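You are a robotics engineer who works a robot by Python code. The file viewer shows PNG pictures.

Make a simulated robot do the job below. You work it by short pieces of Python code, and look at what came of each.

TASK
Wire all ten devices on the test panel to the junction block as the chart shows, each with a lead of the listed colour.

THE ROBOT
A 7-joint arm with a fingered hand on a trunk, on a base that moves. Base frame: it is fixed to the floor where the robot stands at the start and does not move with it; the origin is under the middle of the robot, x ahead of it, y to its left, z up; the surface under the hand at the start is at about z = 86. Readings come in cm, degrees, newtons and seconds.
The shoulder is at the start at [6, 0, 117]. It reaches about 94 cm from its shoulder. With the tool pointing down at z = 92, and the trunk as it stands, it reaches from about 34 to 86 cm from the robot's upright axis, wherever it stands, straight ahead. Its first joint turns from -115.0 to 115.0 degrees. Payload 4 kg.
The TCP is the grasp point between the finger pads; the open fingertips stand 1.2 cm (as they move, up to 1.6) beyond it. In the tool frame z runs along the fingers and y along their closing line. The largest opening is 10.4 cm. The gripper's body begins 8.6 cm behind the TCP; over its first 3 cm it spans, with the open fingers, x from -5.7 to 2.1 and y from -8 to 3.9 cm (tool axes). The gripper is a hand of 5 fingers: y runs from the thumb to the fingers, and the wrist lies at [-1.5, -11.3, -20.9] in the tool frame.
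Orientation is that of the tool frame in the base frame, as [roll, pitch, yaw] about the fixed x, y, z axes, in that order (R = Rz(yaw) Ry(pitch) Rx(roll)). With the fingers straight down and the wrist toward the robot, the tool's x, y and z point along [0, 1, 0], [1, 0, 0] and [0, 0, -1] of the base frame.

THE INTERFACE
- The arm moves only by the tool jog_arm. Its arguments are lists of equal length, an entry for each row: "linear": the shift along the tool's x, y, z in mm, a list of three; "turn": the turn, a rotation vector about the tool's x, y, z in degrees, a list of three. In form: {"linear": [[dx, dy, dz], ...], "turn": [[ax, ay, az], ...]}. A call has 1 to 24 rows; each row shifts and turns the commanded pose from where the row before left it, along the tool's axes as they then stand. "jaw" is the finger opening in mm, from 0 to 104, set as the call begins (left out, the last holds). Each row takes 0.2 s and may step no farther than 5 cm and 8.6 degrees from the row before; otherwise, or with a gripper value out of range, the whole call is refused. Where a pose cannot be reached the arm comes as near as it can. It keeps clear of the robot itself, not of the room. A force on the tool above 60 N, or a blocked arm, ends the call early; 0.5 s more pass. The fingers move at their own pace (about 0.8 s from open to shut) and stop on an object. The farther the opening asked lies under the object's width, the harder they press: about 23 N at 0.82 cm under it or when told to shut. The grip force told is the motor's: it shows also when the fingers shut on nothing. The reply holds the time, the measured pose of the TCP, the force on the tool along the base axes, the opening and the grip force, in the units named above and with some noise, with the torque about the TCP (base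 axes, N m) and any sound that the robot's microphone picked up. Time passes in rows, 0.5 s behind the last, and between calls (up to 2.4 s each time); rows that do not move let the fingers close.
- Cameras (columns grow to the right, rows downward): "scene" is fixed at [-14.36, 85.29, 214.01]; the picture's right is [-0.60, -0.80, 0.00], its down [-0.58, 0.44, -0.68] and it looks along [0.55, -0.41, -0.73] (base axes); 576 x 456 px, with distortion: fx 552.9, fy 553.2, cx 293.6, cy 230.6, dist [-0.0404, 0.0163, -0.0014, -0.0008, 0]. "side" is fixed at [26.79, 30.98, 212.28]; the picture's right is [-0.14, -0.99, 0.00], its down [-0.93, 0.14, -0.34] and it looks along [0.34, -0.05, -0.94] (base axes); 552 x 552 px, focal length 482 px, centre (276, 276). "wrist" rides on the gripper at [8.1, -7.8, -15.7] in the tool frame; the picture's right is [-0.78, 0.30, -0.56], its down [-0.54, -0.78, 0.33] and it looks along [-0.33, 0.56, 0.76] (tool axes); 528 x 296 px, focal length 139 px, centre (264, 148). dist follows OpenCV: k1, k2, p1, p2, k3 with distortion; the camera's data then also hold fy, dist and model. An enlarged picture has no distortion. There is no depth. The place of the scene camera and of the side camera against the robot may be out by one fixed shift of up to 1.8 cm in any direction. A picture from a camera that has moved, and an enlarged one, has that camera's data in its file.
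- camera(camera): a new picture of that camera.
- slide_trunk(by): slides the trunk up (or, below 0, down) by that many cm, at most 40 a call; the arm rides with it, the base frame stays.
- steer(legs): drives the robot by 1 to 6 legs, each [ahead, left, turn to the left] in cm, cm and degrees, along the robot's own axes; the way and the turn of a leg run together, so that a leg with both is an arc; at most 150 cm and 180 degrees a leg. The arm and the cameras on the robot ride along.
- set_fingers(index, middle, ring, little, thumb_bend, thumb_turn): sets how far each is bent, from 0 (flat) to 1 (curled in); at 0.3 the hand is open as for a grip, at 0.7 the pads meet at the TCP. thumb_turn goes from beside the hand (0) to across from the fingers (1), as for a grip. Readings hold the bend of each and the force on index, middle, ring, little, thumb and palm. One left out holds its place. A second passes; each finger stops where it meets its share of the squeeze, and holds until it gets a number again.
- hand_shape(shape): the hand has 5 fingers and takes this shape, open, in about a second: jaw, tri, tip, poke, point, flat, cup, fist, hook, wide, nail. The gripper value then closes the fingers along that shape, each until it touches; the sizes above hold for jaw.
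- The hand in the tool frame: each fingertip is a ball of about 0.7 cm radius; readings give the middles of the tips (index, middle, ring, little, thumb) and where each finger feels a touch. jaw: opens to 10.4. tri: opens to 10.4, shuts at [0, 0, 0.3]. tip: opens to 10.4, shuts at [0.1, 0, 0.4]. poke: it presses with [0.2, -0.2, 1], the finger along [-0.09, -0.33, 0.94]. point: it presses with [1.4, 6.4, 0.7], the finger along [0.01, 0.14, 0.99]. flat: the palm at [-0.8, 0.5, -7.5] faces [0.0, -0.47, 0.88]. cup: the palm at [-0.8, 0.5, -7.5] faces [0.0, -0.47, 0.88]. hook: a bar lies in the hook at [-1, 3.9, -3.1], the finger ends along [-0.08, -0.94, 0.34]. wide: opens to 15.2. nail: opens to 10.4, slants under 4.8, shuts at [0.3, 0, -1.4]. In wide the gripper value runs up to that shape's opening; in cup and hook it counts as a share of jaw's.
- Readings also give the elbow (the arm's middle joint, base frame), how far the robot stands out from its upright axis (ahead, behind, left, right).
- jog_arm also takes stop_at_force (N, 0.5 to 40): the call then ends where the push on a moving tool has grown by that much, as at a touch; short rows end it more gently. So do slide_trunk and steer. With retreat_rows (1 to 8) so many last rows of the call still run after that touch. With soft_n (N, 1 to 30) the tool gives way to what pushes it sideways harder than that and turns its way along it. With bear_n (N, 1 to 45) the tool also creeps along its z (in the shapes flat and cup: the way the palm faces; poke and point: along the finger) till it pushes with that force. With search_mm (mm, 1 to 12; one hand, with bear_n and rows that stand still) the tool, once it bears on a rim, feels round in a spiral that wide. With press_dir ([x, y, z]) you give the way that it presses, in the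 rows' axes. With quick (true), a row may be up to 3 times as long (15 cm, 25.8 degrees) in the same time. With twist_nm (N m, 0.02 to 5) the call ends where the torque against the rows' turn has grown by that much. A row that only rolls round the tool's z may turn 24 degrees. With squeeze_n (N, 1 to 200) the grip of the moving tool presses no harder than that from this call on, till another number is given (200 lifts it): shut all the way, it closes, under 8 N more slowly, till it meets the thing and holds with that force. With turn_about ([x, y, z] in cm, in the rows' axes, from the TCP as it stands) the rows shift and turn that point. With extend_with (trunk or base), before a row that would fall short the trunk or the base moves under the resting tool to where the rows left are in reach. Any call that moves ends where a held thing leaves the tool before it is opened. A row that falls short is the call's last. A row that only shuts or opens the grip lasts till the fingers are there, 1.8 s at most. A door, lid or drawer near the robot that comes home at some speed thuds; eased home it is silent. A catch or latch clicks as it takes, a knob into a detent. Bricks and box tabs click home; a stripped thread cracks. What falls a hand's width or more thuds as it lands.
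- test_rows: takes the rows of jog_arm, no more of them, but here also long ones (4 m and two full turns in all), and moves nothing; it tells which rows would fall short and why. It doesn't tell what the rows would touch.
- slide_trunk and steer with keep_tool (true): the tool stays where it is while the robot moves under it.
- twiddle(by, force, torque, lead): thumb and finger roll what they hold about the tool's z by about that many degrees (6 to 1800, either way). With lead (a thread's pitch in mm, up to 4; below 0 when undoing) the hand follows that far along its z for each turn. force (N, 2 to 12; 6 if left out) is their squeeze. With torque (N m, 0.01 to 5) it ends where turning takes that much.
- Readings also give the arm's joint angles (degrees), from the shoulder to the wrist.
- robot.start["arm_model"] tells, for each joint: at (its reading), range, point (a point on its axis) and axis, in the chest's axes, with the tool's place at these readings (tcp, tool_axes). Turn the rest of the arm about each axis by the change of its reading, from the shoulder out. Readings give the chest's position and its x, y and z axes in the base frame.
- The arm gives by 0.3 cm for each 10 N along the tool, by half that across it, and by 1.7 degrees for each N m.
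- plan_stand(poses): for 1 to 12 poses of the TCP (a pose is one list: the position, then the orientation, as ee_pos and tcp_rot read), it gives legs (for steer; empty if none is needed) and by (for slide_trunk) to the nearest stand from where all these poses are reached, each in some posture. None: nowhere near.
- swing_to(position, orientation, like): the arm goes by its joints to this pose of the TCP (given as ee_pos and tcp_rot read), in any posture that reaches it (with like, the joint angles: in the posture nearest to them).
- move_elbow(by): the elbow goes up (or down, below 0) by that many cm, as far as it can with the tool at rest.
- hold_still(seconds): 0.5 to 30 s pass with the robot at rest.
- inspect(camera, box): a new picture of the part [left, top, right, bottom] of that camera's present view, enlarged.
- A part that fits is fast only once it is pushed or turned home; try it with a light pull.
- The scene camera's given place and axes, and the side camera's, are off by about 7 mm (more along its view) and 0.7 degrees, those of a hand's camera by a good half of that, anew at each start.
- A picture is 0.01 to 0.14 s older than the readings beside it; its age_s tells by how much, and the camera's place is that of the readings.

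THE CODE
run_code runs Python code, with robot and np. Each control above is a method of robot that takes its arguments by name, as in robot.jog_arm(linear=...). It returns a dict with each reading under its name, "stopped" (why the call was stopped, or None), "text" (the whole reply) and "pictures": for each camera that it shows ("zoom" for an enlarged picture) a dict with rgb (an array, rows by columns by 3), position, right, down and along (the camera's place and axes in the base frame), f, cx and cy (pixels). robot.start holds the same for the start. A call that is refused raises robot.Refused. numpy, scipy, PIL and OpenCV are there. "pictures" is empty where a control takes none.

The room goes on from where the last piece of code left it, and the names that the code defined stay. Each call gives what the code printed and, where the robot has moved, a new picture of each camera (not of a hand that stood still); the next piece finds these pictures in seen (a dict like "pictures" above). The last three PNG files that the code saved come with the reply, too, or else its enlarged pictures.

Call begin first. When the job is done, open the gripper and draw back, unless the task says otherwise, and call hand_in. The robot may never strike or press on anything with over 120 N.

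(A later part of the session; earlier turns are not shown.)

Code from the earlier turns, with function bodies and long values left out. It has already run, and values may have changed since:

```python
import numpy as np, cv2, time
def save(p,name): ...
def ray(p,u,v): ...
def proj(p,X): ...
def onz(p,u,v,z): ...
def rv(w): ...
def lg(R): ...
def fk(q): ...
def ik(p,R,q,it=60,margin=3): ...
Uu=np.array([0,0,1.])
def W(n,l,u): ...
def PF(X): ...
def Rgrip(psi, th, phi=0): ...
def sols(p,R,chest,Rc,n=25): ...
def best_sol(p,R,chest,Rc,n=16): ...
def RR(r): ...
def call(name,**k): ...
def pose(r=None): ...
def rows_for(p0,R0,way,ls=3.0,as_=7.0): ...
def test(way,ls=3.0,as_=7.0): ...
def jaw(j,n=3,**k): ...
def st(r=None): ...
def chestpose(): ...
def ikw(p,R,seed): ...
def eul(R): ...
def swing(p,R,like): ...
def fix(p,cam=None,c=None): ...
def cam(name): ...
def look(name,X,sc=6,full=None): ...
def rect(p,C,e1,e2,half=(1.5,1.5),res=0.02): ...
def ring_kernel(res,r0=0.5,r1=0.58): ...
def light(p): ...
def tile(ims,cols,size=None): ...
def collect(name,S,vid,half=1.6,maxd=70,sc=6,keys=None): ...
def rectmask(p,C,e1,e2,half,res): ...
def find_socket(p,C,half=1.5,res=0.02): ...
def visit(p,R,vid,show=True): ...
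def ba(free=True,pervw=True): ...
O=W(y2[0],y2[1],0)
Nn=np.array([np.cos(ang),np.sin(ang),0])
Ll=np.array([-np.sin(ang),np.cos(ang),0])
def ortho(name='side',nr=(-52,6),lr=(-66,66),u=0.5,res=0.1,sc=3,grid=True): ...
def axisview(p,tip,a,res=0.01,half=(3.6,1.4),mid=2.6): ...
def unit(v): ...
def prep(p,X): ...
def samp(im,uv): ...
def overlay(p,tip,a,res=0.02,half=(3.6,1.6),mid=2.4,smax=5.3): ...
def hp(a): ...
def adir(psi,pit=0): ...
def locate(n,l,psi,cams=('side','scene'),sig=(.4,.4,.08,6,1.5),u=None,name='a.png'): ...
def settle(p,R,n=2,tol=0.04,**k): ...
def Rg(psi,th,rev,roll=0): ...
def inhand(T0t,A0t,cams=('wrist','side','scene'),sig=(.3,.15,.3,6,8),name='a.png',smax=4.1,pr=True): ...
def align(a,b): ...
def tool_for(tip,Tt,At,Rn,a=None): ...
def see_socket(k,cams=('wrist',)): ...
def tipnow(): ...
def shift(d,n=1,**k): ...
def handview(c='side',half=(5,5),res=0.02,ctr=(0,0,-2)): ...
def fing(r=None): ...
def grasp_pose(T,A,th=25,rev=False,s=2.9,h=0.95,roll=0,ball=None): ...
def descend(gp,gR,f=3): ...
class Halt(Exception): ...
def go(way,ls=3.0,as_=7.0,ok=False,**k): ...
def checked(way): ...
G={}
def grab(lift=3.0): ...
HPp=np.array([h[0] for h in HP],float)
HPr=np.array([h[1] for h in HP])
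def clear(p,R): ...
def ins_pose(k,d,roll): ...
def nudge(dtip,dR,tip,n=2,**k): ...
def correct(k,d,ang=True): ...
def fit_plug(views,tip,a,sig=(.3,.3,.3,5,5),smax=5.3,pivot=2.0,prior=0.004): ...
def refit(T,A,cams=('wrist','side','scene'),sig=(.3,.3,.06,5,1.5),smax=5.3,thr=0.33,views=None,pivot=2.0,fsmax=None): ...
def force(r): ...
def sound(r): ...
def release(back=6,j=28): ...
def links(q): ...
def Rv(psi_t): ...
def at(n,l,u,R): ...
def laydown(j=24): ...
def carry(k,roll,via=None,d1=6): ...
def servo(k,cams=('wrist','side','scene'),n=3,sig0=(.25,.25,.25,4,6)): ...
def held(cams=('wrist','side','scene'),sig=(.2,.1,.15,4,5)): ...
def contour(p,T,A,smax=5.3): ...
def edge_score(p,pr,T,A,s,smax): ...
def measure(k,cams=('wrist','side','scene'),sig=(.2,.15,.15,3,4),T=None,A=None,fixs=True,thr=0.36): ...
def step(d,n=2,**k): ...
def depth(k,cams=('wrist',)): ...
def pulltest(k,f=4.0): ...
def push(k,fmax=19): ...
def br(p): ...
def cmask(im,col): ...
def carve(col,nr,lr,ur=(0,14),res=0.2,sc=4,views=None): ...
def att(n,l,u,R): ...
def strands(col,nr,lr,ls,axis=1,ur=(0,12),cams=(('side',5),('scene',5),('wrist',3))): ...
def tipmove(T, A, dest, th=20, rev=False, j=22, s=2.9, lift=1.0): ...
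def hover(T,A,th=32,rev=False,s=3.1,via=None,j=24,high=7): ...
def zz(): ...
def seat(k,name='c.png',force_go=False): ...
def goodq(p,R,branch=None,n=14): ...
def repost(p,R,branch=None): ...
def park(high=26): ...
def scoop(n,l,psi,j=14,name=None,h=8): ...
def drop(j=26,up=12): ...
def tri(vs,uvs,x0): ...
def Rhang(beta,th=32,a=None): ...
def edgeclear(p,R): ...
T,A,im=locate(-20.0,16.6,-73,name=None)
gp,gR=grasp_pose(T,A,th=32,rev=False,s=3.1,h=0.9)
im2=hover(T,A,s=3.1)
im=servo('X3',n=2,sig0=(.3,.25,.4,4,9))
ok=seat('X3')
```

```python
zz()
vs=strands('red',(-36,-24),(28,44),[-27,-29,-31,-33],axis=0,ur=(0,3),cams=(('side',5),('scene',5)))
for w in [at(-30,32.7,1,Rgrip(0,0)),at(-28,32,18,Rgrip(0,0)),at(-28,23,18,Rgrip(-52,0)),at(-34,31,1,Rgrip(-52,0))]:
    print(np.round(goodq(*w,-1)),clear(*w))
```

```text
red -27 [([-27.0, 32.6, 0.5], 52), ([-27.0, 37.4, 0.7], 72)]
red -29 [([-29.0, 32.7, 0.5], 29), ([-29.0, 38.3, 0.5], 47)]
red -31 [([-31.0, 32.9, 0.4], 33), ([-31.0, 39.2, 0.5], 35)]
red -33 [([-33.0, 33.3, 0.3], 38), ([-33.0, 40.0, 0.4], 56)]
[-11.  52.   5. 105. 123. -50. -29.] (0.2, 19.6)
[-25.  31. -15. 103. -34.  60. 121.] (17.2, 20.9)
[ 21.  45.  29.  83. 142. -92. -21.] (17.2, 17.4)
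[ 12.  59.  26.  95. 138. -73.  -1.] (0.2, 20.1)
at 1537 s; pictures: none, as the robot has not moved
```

```python
zz()
t0=at(-30.5,32.85,14,Rg(-6,20,False));repost(t0[0],t0[1],-1)
im=scoop(-30.5,32.85,-6)
save(im,'a.png')
```

```text
t 1541.5 P [-30.15  33.05  12.7 ] F [-0.01  0.54 -0.5 ] w 2.81 ff 0.1 q [-16, 30, 3, 118, 119, -51, -11] stop None
t 1548.1 P [-30.7   32.87  -0.73] F [-1.17  0.02  0.2 ] w 1.47 ff 0.1 q [-10, 53, 5, 104, 128, -52, -27] stop stopped in row 9: the force on the tool changed by as much as was asked; the commanded pose now lies on the row's line, as far along as the tool got
  t 1550.2 ff 9.9 [2.2, 0.1, 0.0, 0.1, 1.5, 0.0] tips [0.68, 0.57, -1.33] [0.35, -0.72, -1.5] touch [0.79, 0.69, -0.72] [0.04, -0.31, -0.71] 
  t 1551.4 ff 9.7 [0.1, 0.0, 0.1, 0.1, 0.0, 0.0] tips [0.68, 0.57, -1.33] [0.45, -0.88, -1.4] touch None None
at 1551 s; pictures: scene, wrist, side, a.png
```

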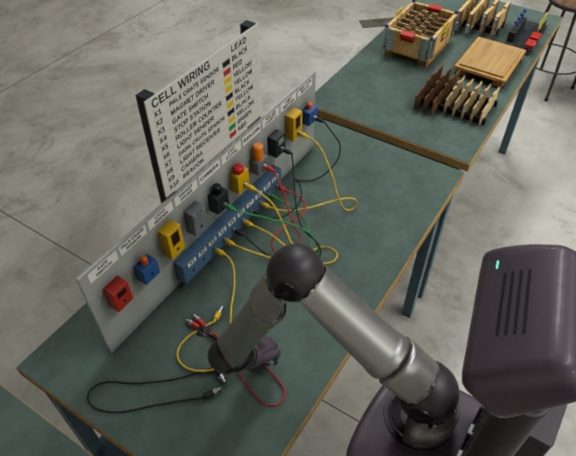

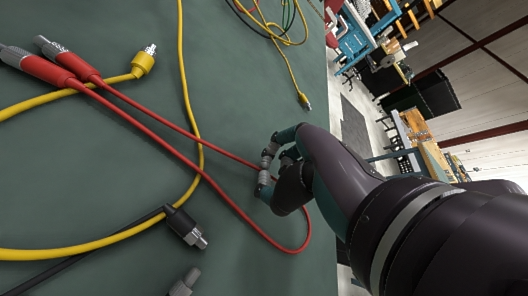

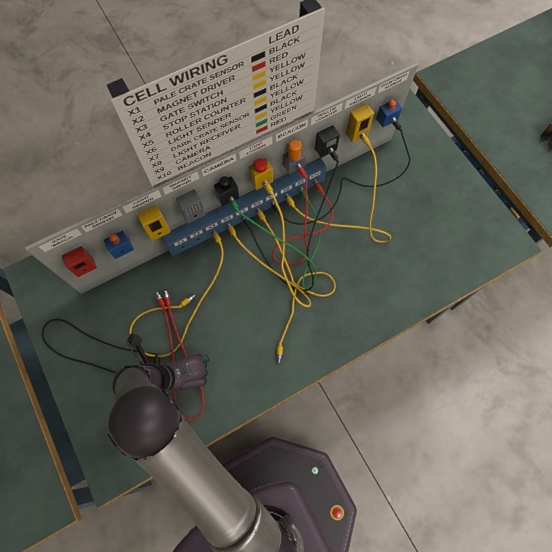

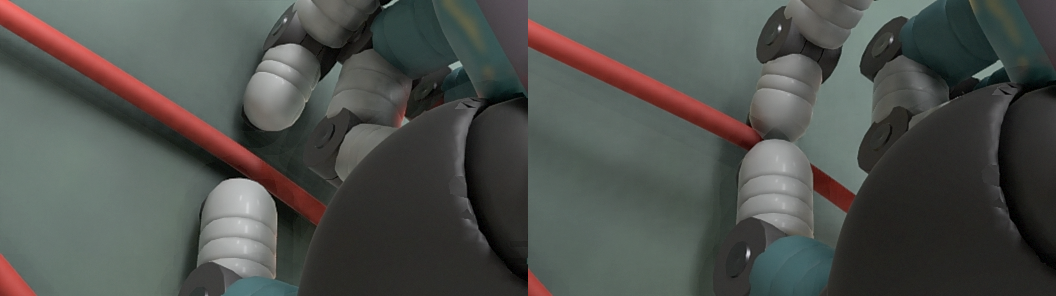

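```python
zz()
shift([0.5,0,4],5);st();fing()
save(np.hstack([br(look('wrist',W(-30,33,6),4))]),'a.png')
```

```text
t 1552.9 P [-30.12  32.94   4.75] F [ 0.77 -0.51  0.8 ] w 0.0 ff 9.8 q [-8, 45, 8, 105, 130, -58, -32] stop None
  t 1552.9 ff 9.8 [0.0, 0.0, 0.0, 0.0, 0.1, 0.1] tips [0.68, 0.57, -1.33] [0.45, -0.88, -1.4] touch None None
at 1553 s; pictures: scene, wrist, side, a.png
```

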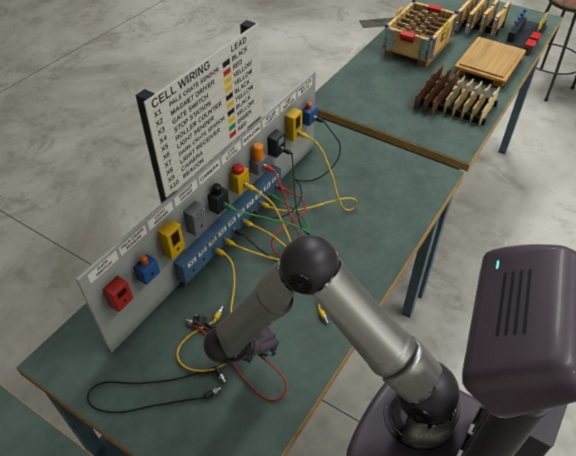

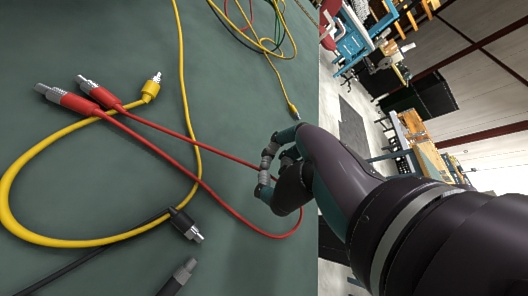

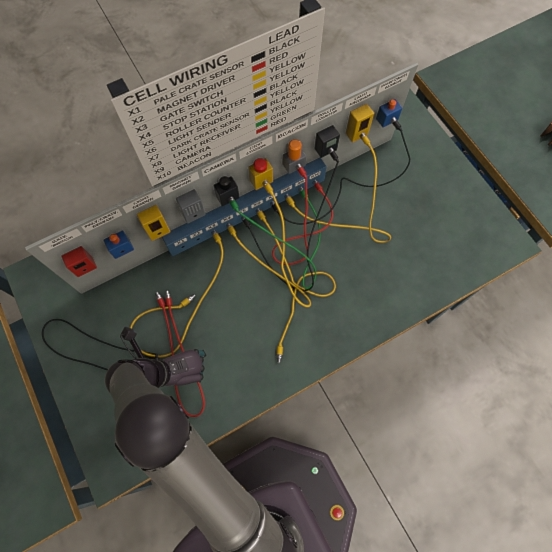

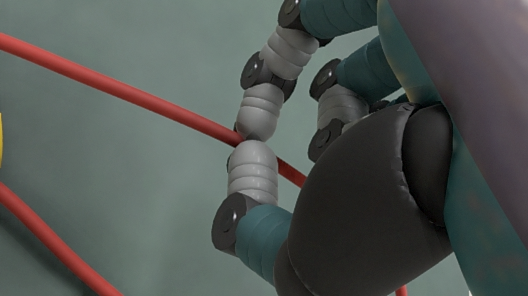

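```python
zz()
go(checked([at(-26,32,12,Rgrip(-6,5)),at(-22,31,20,Rgrip(-6,10))]),ls=1.5,as_=4);call('hold_still',seconds=1);st();fing()
save(np.hstack([br(look('scene',W(-16,32,8),4)),br(look('side',W(-16,32,8),4))[:456]]),'a.png')
```

```text
t 1556.8 P [-22.23  30.95  18.48] F [ 0.05 -0.22 -0.22] w 0.0 ff 9.6 q [-5, 33, 8, 96, 132, -65, -43] stop None
  t 1556.8 ff 9.6 [0.0, 0.1, 0.0, 0.0, 0.0, 0.0] tips [0.68, 0.57, -1.33] [0.45, -0.88, -1.4] touch None None 
Traceback (most recent call last):
  File "code143", line 3, in <module>
    save(np.hstack([br(look('scene',W(-16,32,8),4)),br(look('side',W(-16,32,8),4))[:456]]),'a.png')
         ~~~~~~~~~^^^^^^^^^^^^^^^^^^^^^^^^^^^^^^^^^^^^^^^^^^^^^^^^^^^^^^^^^^^^^^^^^^^^^^^^
ValueError: all the input array dimensions except for the concatenation axis must match exactly, but along dimension 0, the array at index 0 has size 454 and the array at index 1 has size 456
at 1557 s; pictures: scene, wrist, side
```

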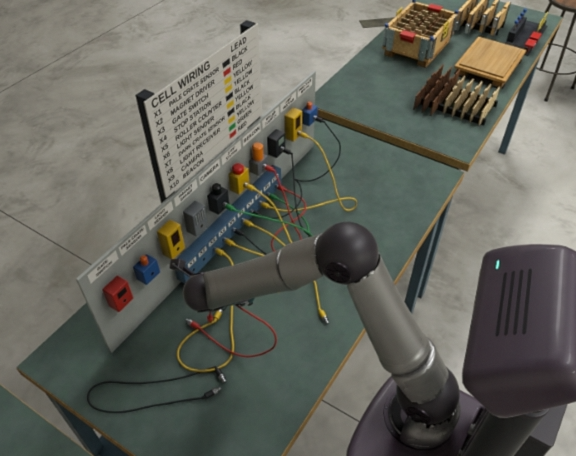

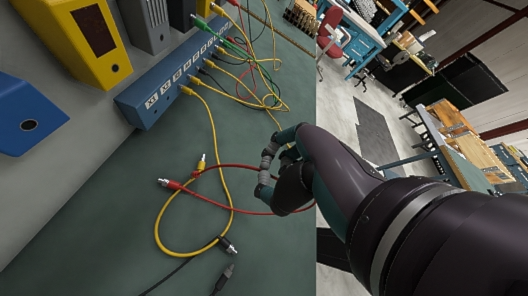

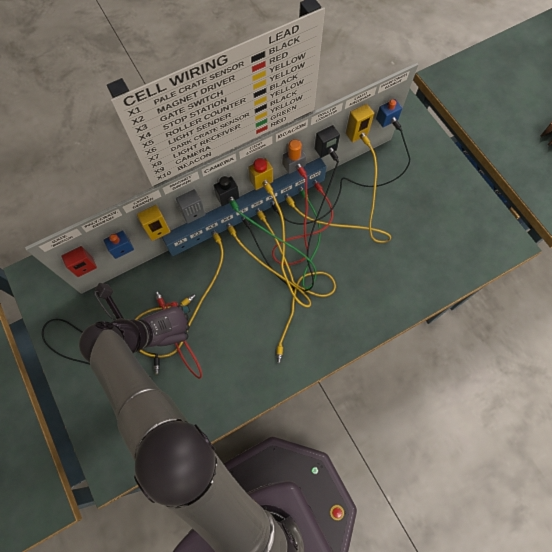

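```python
zz()
def two(X,sc=4,cams=('scene','side')):
    ims=[br(v) for v in (look(c,X,sc) for c in cams) if v is not None]
    return np.hstack([cv2.resize(i,(int(i.shape[1]*500/i.shape[0]),500)) for i in ims])
go(checked([at(-22,31,24,Rgrip(-6,12)),at(-27,21,24,Rgrip(-45,12))]),ls=1.5,as_=4);call('hold_still',seconds=1.5);st()
im1=two(W(-21,15,8),4,('scene','side','wrist'))
save(im1,'a.png')
```

```text
t 1562.0 P [-26.68  20.98  22.55] F [-0.17  0.12 -0.33] w 0.0 ff 10.3 q [1, 32, 1, 88, 146, -82, -30] stop None
at 1562 s; pictures: scene, wrist, side
```

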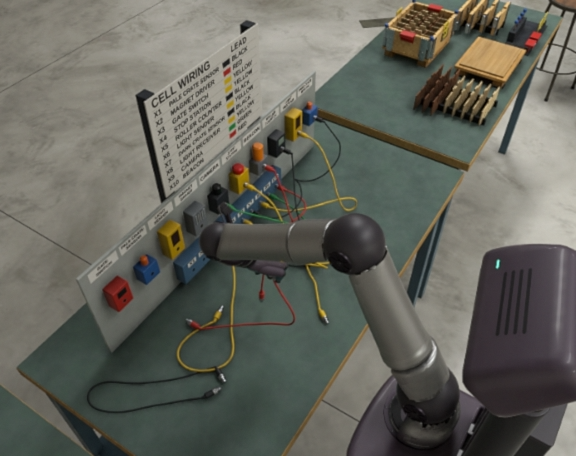

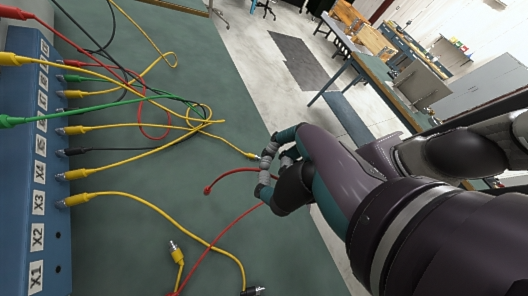

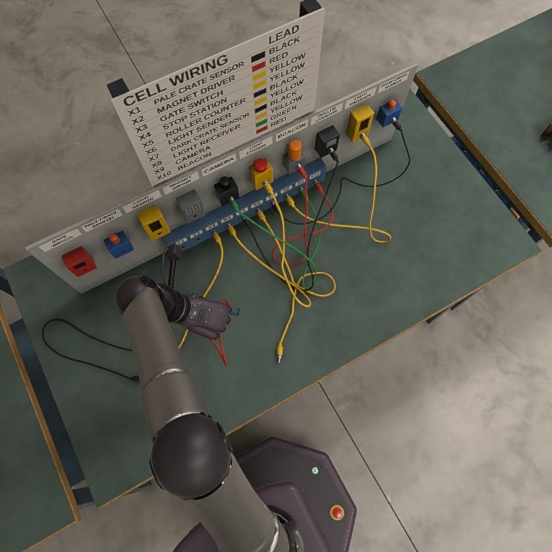

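```python
zz()
go(checked([at(-27.5,21,20,Rgrip(-42,10)),at(-32,23.5,13,Rgrip(-38,6)),at(-37,27,6,Rgrip(-36,3)),at(-38.5,28.5,3,Rgrip(-36,0))]),ls=1.2,as_=4);st()
drop()
park()
save(ortho(nr=(-56,6),lr=(-10,72),res=0.07),'z.png')
```

```text
t 1569.9 P [-38.73  28.51   1.6 ] F [-0.24 -0.34  0.3 ] w 0.0 ff 10.0 q [-3, 47, 5, 111, 143, -56, -17] stop None
t 1584.5 P [-51.65 -11.9   25.99] F [ 0.15 -0.16 -0.1 ] w 2.6 ff 0.1 q [77, 16, 3, 107, 36, 25, -29] stop None
at 1585 s; pictures: scene, wrist, side, z.png
```

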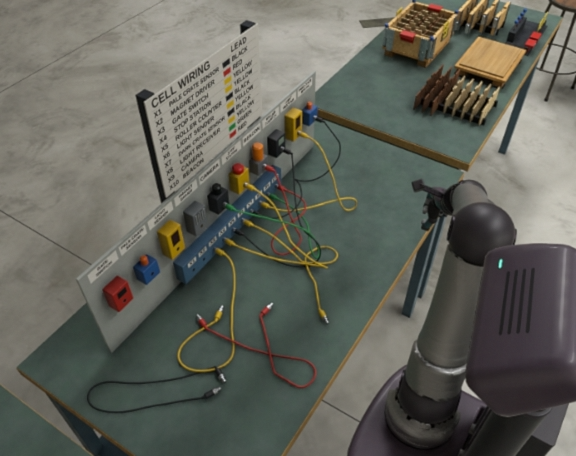

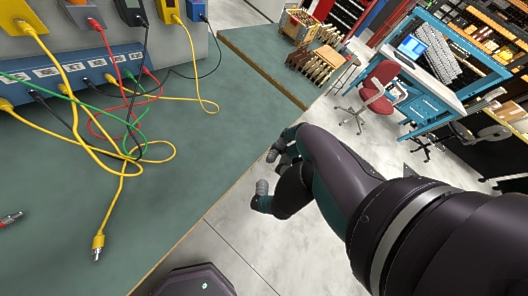

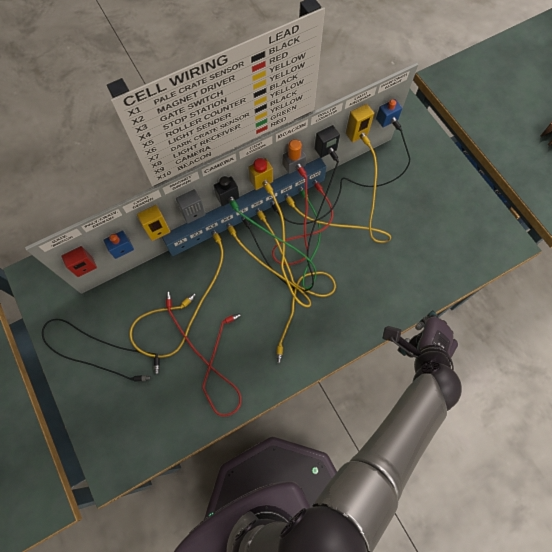

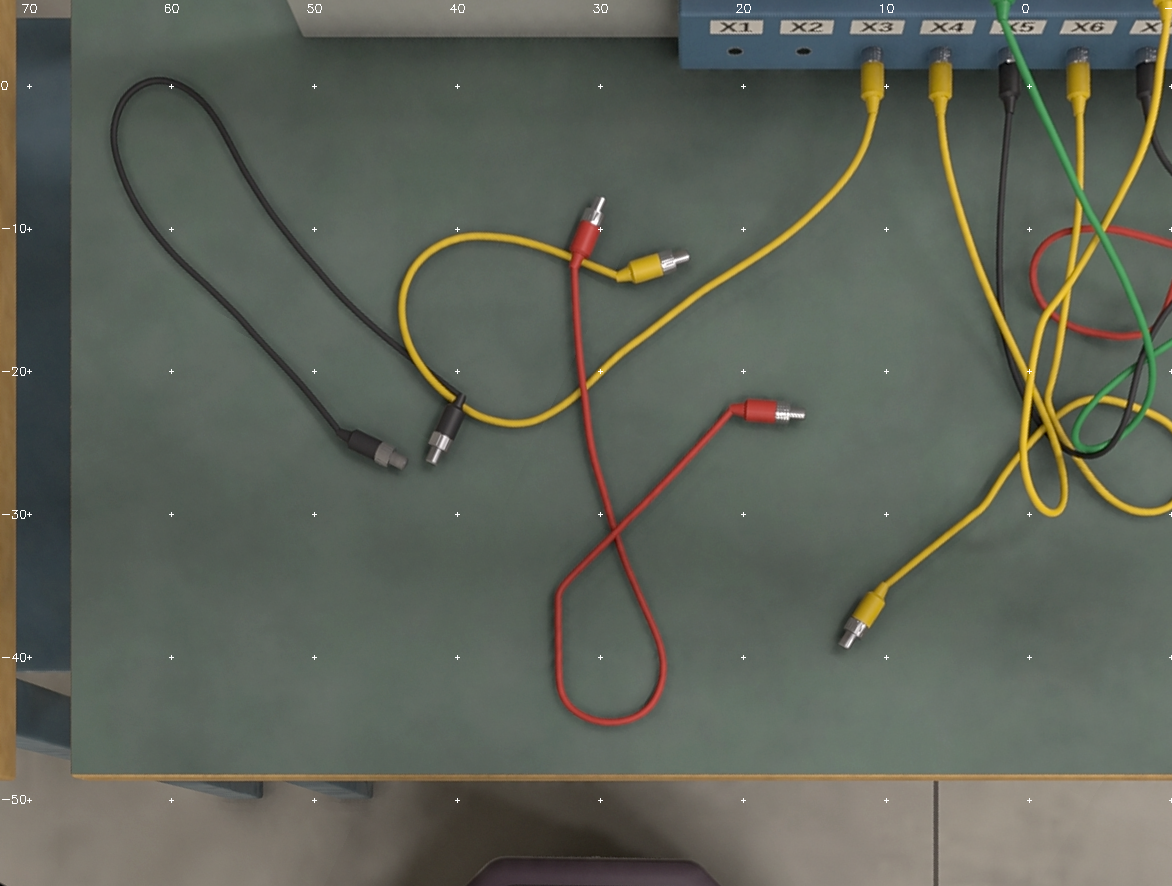

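```python
zz()
Tb,Ab,imb=locate(-12.1,23.9,-77,name=None)
tip=W(-7.9,29.9,0.6);vs=[look(c,tip-2.4*adir(-22),6) for c in ('side','scene')]
T,A,s=fit_plug(vs,tip,adir(-22),(.4,.4,.2,6,6));print(PF(T),hp(A),s)
save(tile([overlay(v,T,A) for v in vs],2),'b.png')
save(two(W(-12,30,1),6),'a.png')
strands('yellow',(-16,-8),(30,42),[31,33,35,37,39],axis=1,ur=(0,5),cams=(('side',5),('scene',5)))
print(HPp,HPr)
```

```text
plug [-11.92  23.9    0.68] (-72.6, -0.1) [0.5, 0.43]
[-8.   29.98  0.69] (-21.5, -0.2) [0.47, 0.47]
yellow 31 [([-12.6, 31.0, 0.9], 48)]
yellow 33 [([-11.7, 33.0, 0.6], 96)]
yellow 35 [([-11.0, 35.0, 0.6], 65)]
yellow 37 [([-10.7, 37.0, 0.7], 71), ([-11.4, 37.1, 2.3], 1)]
yellow 39 [([-10.8, 39.0, 1.1], 152)]
[[  8.5  -8.5 -16.6]
 [ -1.5 -11.3 -20.9]
 [ -1.5  -6.5 -14.5]
 [  1.2   3.   -7.5]
 [  0.   -4.   -5. ]
 [  0.   -3.5  -1.5]
 [  0.5   4.   -3.5]
 [ -4.2   2.   -5. ]
 [ -4.8   0.  -10. ]] [2.1 6.  4.5 1.2 1.6 0.9 0.9 0.8 1. ]
at 1585 s; pictures: b.png, a.png
```

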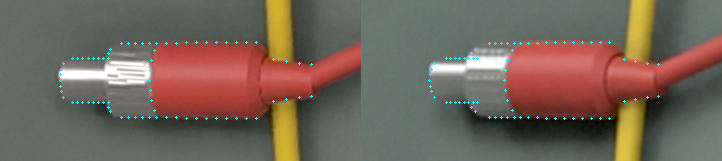

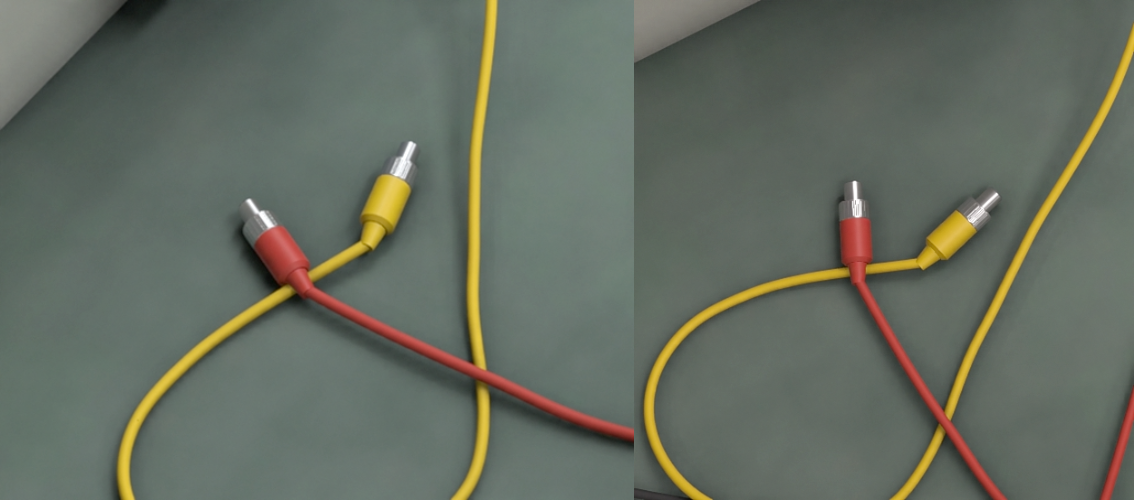

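```python
zz()
t0=at(-20,31,14,Rg(-10,32,False));repost(t0[0],t0[1],-1)
im2=hover(T,A,s=2.9,j=22,high=6)
C=G['T']-2.9*G['A'];A2=adir(hp(G['A'])[0]+10);G['T'],G['A']=C+2.9*A2,A2
im=grab(1.8)
im=held(sig=(.2,.2,.2,6,5))
save(np.vstack([im2,im]),'a.png')
```

```text
t 1588.8 P [-19.34  31.    12.69] F [ 0.34 -0.24 -0.4 ] w 2.6 ff 0.1 q [-8, 40, 9, 103, 107, -55, -1] stop None
t 1591.1 P [-10.24  30.84   1.76] F [ 0.3  -0.03  0.17] w 2.12 ff 0.0 q [-9, 66, 7, 73, 114, -62, -2] stop None
plug [-8.07 29.74  0.63] (-22.1, -0.2) {'wrist': 0.38, 'side': 0.3, 'scene': 0.02} moved [-0.07 -0.24 -0.06]
down 0.48 [0.8, 0.1, 0.0, 0.0, 0.0, 0.1] [[-0.49, 3.62, -2.14], None, None, None, None]
Traceback (most recent call last):
  File "code147", line 5, in <module>
    im=grab(1.8)
  File "code33", line 46, in grab
    if dz>0.35: raise Halt('stopped high')
                ^^^^^^^^^^^^^^^^^^^^^^^^^^
Halt: stopped high
at 1594 s; pictures: scene, wrist, side
```

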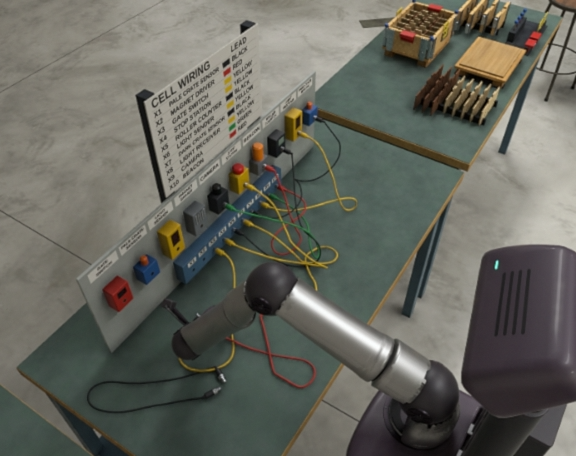

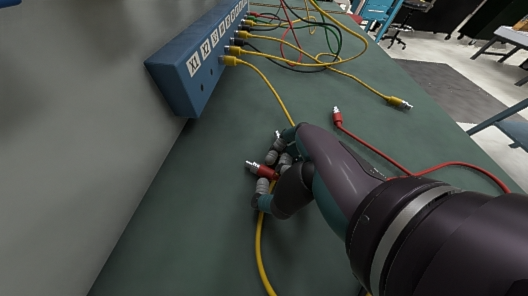

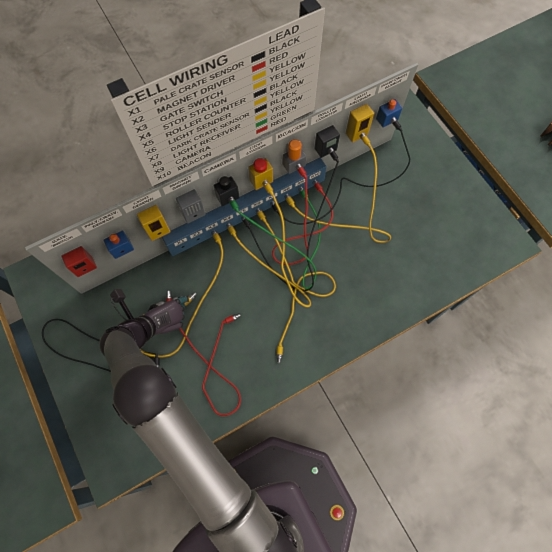

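```python
zz()
shift([0,0,0.1]);jaw(0,5,squeeze_n=10);fing()
p,R=pose();go(checked([(p+0.4*Uu,R),(p+0.4*Uu+2.4*Nn+0.2*Ll,R),(p+2.4*Nn+0.2*Ll,R)]),ls=0.6);fing()
jaw(21,3)
T0=G['T']+2.4*Nn+0.2*Ll;T0[2]=O[2]+0.66
T1,A1,sc,im=refit(T0,adir(-14),sig=(.3,.3,.05,7,1.0),thr=0.38);print(PF(T1),hp(A1),sc)
save(im,'a.png');save(br(look('wrist',T1-3*A1,4)),'b.png')
print(clear(*grasp_pose(T1,A1,th=32,s=3.1,h=0.9)))
```

```text
t 1597.4 ff 9.9 [10.3, 0.0, 0.0, 0.0, 10.0, 0.0] tips [0.34, 1.19, -1.31] [0.23, -1.36, -1.44] touch [-0.03, 0.56, -0.68] [-0.08, -0.89, -0.82] 
  t 1599.3 ff 9.8 [10.0, 0.0, 0.0, 0.1, 9.7, 0.0] tips [0.34, 1.19, -1.31] [0.3, -1.39, -1.53] touch [0.0, 0.57, -0.71] [-0.1, -0.87, -0.83] 
[-5.4  30.15  0.63] (-9.1, -0.5) {'wrist': 0.51, 'side': 0.32, 'scene': 0.12}
(-0.1, 6.0)
at 1601 s; pictures: scene, wrist, side, a.png, b.png
```

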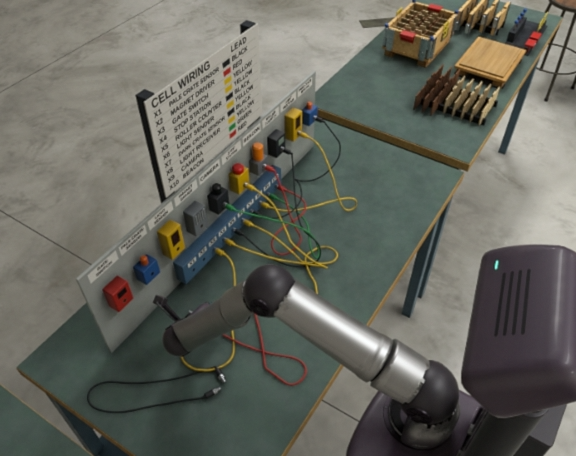

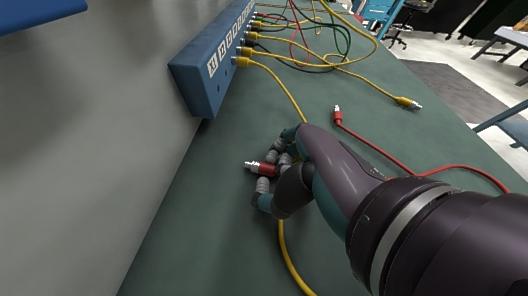

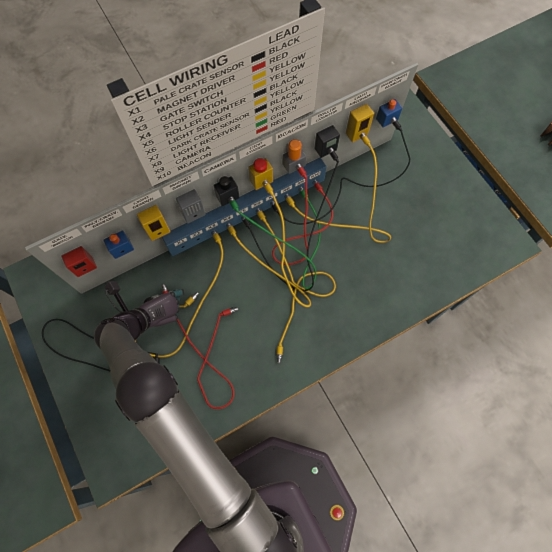

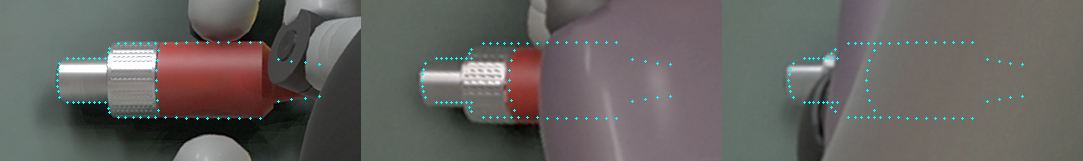

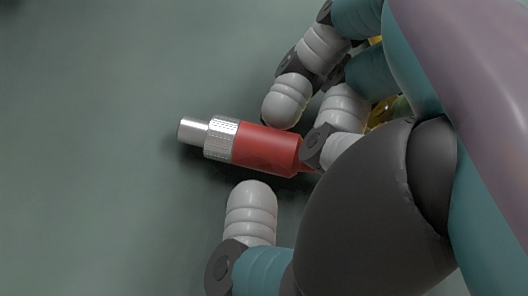

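```python
zz()
G.update(T=T1,A=A1,th=32,rev=False,s=3.1)
im=grab(3)
carry('X2',-40,via=[at(-9,26,8,Rg(-5,32,False,-8)),at(-9,18,8.5,Rg(0,32,False,-15))],d1=4)
im=servo('X2',n=2,sig0=(.3,.25,.4,4,9))
save(im,'b.png')
```

```text
down 0.08 [0.1, 0.1, 0.0, 0.0, 0.0, 0.0] None
  t 1605.8 ff 4.5 [5.6, 0.1, 0.0, 0.0, 5.2, 0.1] tips [0.39, 1.19, -1.33] [0.28, -1.39, -1.51] touch [0.28, 0.54, -1.06] [0.2, -0.88, -1.24] 
  t 1607.3 ff 5.1 [4.2, 0.1, 0.0, 0.0, 4.0, 0.0] tips [0.39, 1.19, -1.33] [0.22, -1.36, -1.45] touch [0.25, 0.57, -1.06] [0.16, -0.82, -1.2] 
held [-5.27 30.42  3.65] (-5.7, 0.3) {'wrist': 0.36, 'side': 0.39, 'scene': 0.2} tool [ 2.71 -0.26  0.62] [ 0.85 -0.05  0.53] pinch [ 0.08 -0.09 -1.01]
clear at seat (2.8, 0.8)
t 1611.5 P [-4.06 15.23  4.86] F [-0.3   0.19 -0.17] w 0.85 ff 4.8 q [-8, 79, -11, 63, 87, -66, -11] stop None
  t 1611.5 ff 4.8 [4.2, 0.0, 0.0, 0.0, 4.0, 0.0] tips [0.39, 1.19, -1.33] [0.22, -1.36, -1.45] touch [0.22, 0.65, -1.04] [0.1, -0.88, -1.21] 
elbow [-37.7   38.77  37.63]
meas X2 [-1.39 -0.23  0.1 ] (-1.0, 2.7) {'wrist': 0.49, 'side': 0.66, 'scene': 0.54} {'wrist': 0.15, 'side': 0.01, 'scene': 0.01} tool [ 2.81 -0.1   0.5 ] [ 0.87 -0.01  0.5 ]
meas X2 [-0.72  0.03  0.  ] (0.1, 0.4) {'wrist': 0.45, 'side': 0.54, 'scene': 0.39} {'wrist': 0.05, 'side': 0.01, 'scene': 0.01} tool [ 2.85 -0.17  0.63] [ 0.86 -0.01  0.5 ]
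at 1613 s; pictures: scene, wrist, side, b.png
```

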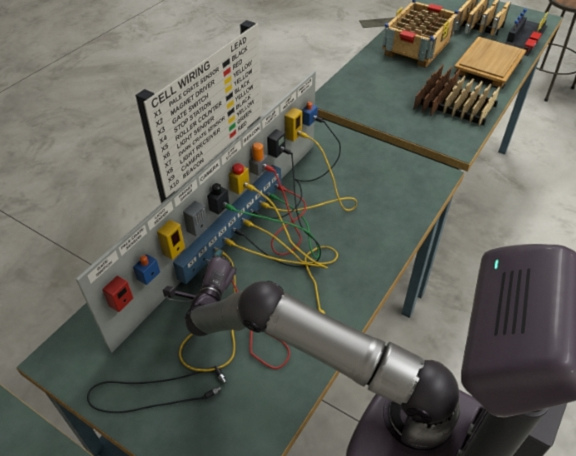

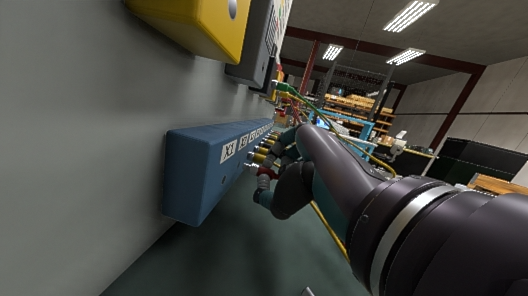

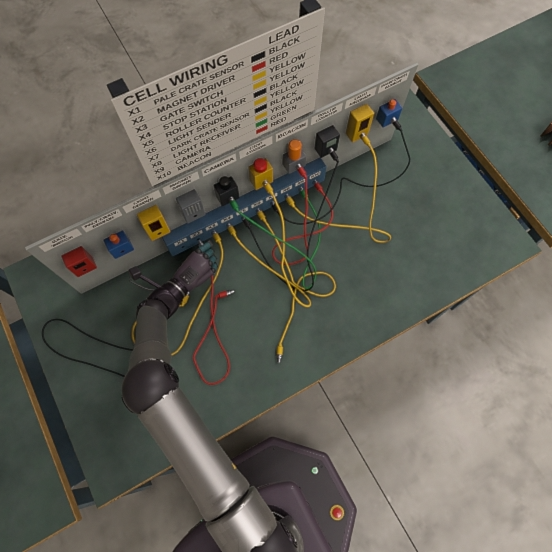

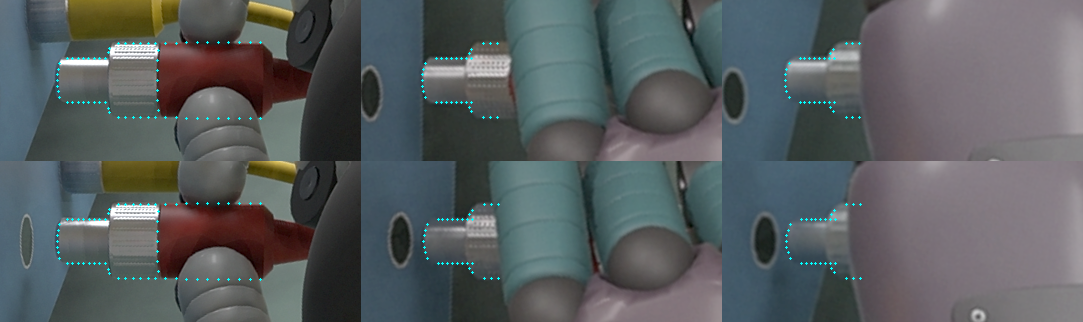

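```python
zz()
ok=seat('X2')
if ok:
    go(checked([(W(-18,22,24),Rg(0,32,False))]))
    park()
    save(ortho(nr=(-52,6),lr=(-10,72),res=0.07),'z.png')
```

```text
clear (2.8, 1.1) cam [-2.34 33.95 13.68]
  t 1617.9 ff 22.9 [21.3, 0.1, 0.1, 0.0, 19.9, 0.0] tips [0.49, 1.01, -1.3] [0.21, -1.36, -1.47] touch [0.17, 0.6, -0.85] [0.07, -0.83, -0.93] 
push -0.15:0.2 0.10:0.1 0.35:2.1 0.60:4.0 0.85:5.2 1.10:8.0 1.35:11.3 1.53:14.2 1.71:10.2 1.89:9.8 2.07:14.2 2.25:17.5 lat [1.23 1.62]
  t 1623.0 ff 23.1 [24.7, 0.1, 0.0, 0.0, 23.3, 0.0] tips [0.37, 1.01, -1.42] [0.25, -1.35, -1.47] touch [0.16, 0.58, -0.97] [0.03, -0.84, -0.93] 
pull -0.50:-8.4 -0.50:2.3 -0.11:4.5
t 1631.6 P [-7.36 17.91 10.04] F [-0.15 -1.23  0.3 ] w 2.75 ff 0.0 q [-12, 68, -11, 77, 86, -66, -11] stop None
SEATED X2
t 1637.7 P [-51.74 -11.87  25.95] F [0.75 0.57 0.5 ] w 2.75 ff 0.1 q [78, 15, 4, 107, 36, 25, -28] stop None
at 1638 s; pictures: scene, wrist, side, c.png, z.png
```

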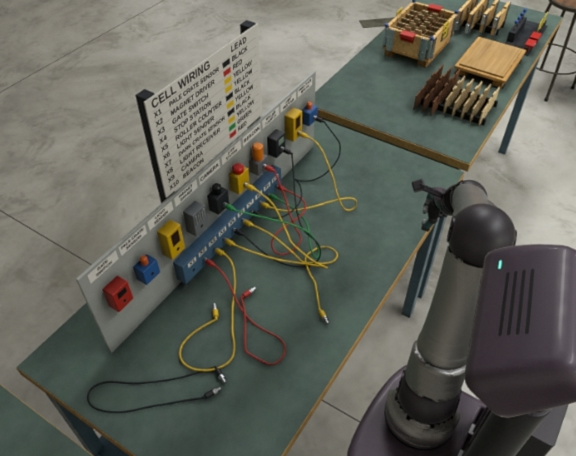

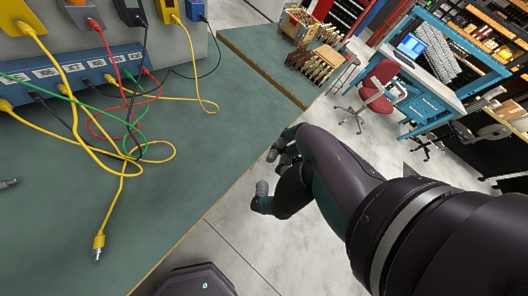

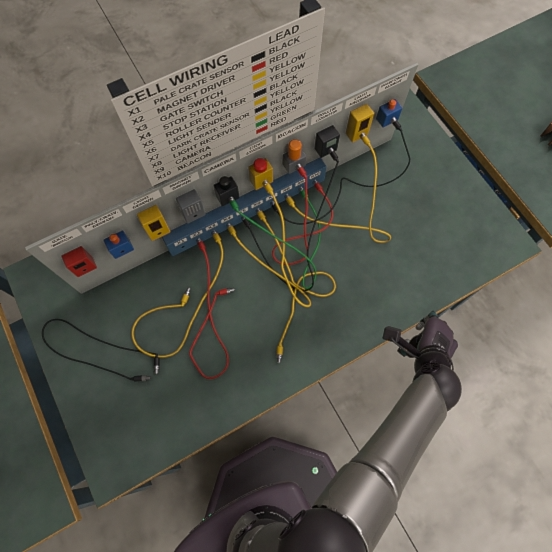

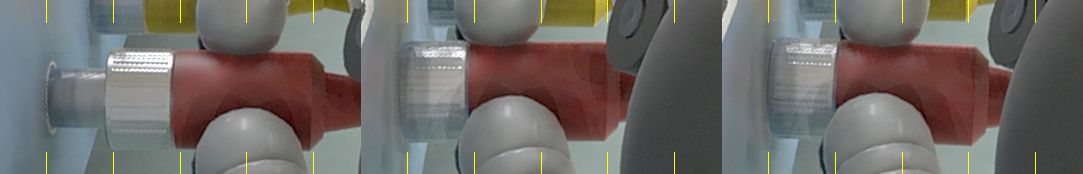

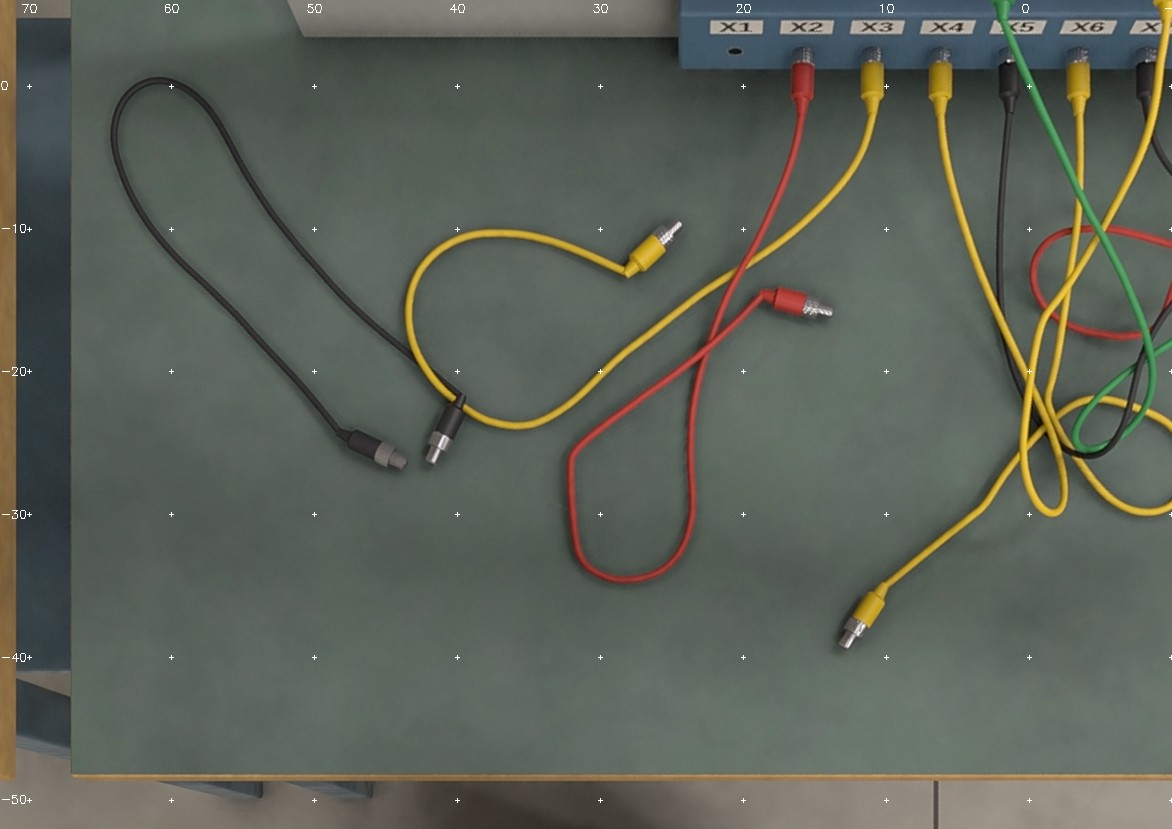

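```python
zz()
T,A,im=locate(-9.6,24.3,-45,name=None)
gp,gR=grasp_pose(T,A,th=32,rev=False,s=3.1,h=0.9)
print(np.round(goodq(gp,gR,-1)),clear(gp,gR),clear(gp+6*Uu,gR))
t0=at(-20,30,14,Rg(-35,32,False));repost(t0[0],t0[1],-1)
im2=hover(T,A,s=3.0,high=5)
save(im2,'a.png');save(br(look('wrist',T-3*A,3)),'b.png')
```

```text
plug [-9.62 24.53  0.67] (-45.4, -0.4) [0.48, 0.42]
[ -8.  76.   4.  54. 130. -77.  -0.] (-0.1, 4.4) (5.9, 4.4)
t 1642.2 P [-19.61  29.79  12.63] F [ 0.34 -0.24 -0.3 ] w 2.75 ff 0.0 q [-13, 47, 2, 89, 128, -70, 0] stop None
t 1644.5 P [-11.37  26.24   1.84] F [0.06 0.31 0.05] w 2.41 ff 0.0 q [-9, 72, 1, 57, 133, -75, -2] stop None
plug [-9.7  24.6   0.62] (-45.8, -0.2) {'wrist': 0.41, 'side': 0.28, 'scene': 0.07} moved [-0.08  0.07 -0.04]
at 1645 s; pictures: scene, wrist, side, a.png, b.png
```

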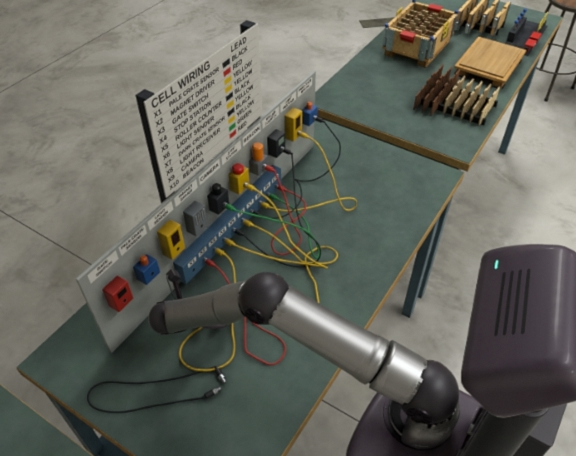

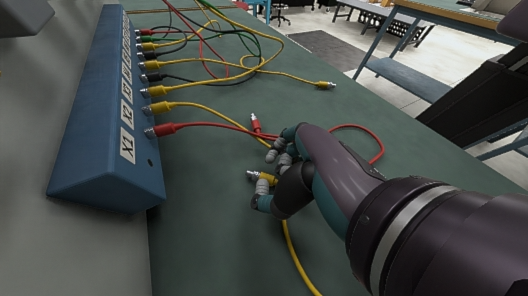

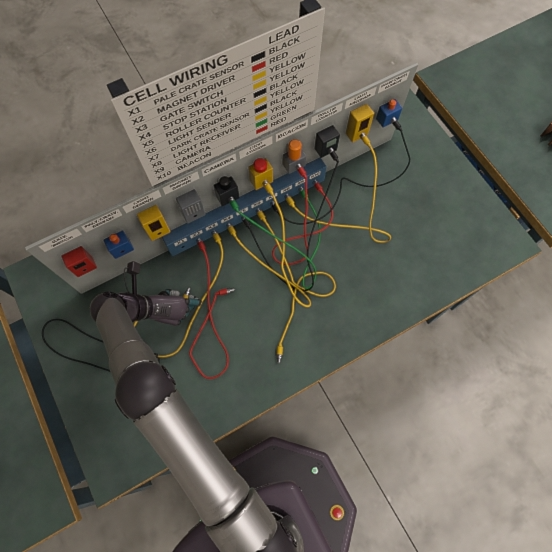

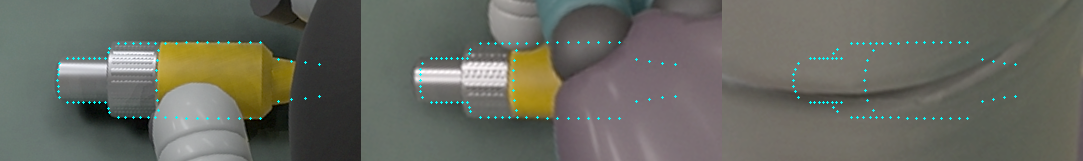

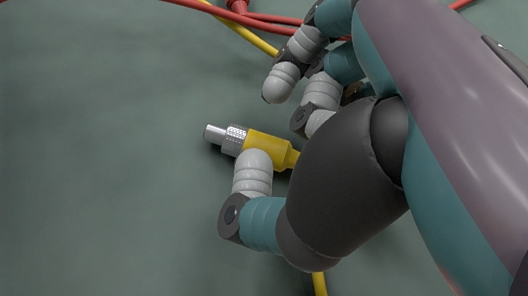

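```python
zz()
im=grab(3)
go(checked([at(-17,30,14,Rg(-35,32,False)),at(-26,36,24,Rg(-5,36,False)),at(-37,42,24,Rg(25,45,False))]),ls=2,as_=6);call('hold_still',seconds=0.8);st();fing()
save(two(W(-26,38,4),3),'a.png')
```

```text
down 0.02 [0.5, 0.5, 0.0, 0.1, 0.5, 0.0] [[-0.24, 2.21, -0.77], [-0.65, 0.22, -2.46], None, None, [-0.26, -2.33, -0.76]]
  t 1649.9 ff 17.2 [12.5, 0.0, 0.0, 0.0, 12.9, 0.1] tips [0.46, 1.07, -1.4] [0.22, -1.36, -1.49] touch [0.26, 0.68, -1.38] [0.37, -0.84, -1.46] 
  t 1651.6 ff 10.5 [11.5, 0.0, 0.0, 0.1, 11.4, 0.0] tips [0.32, 1.1, -1.31] [0.18, -1.34, -1.54] touch [0.27, 0.67, -1.28] [0.3, -0.72, -1.55] 
held [-9.53 24.69  3.4 ] (-40.8, -1.1) {'wrist': 0.43, 'side': 0.31, 'scene': 0.07} tool [ 2.63 -0.27  0.32] [ 0.83 -0.09  0.55] pinch [ 0.13 -0.02 -1.32]
t 1657.4 P [-36.46  42.33  23.21] F [-0.03  0.41  0.1 ] w 0.81 ff 10.0 q [-23, 1, 13, 145, 86, -44, 16] stop None
  t 1657.4 ff 10.0 [10.4, 0.1, 0.0, 0.1, 10.4, 0.1] tips [0.39, 1.0, -1.36] [0.02, -1.39, -1.49] touch [0.3, 0.65, -1.28] [0.23, -0.83, -1.43]
at 1657 s; pictures: scene, wrist, side, a.png
```

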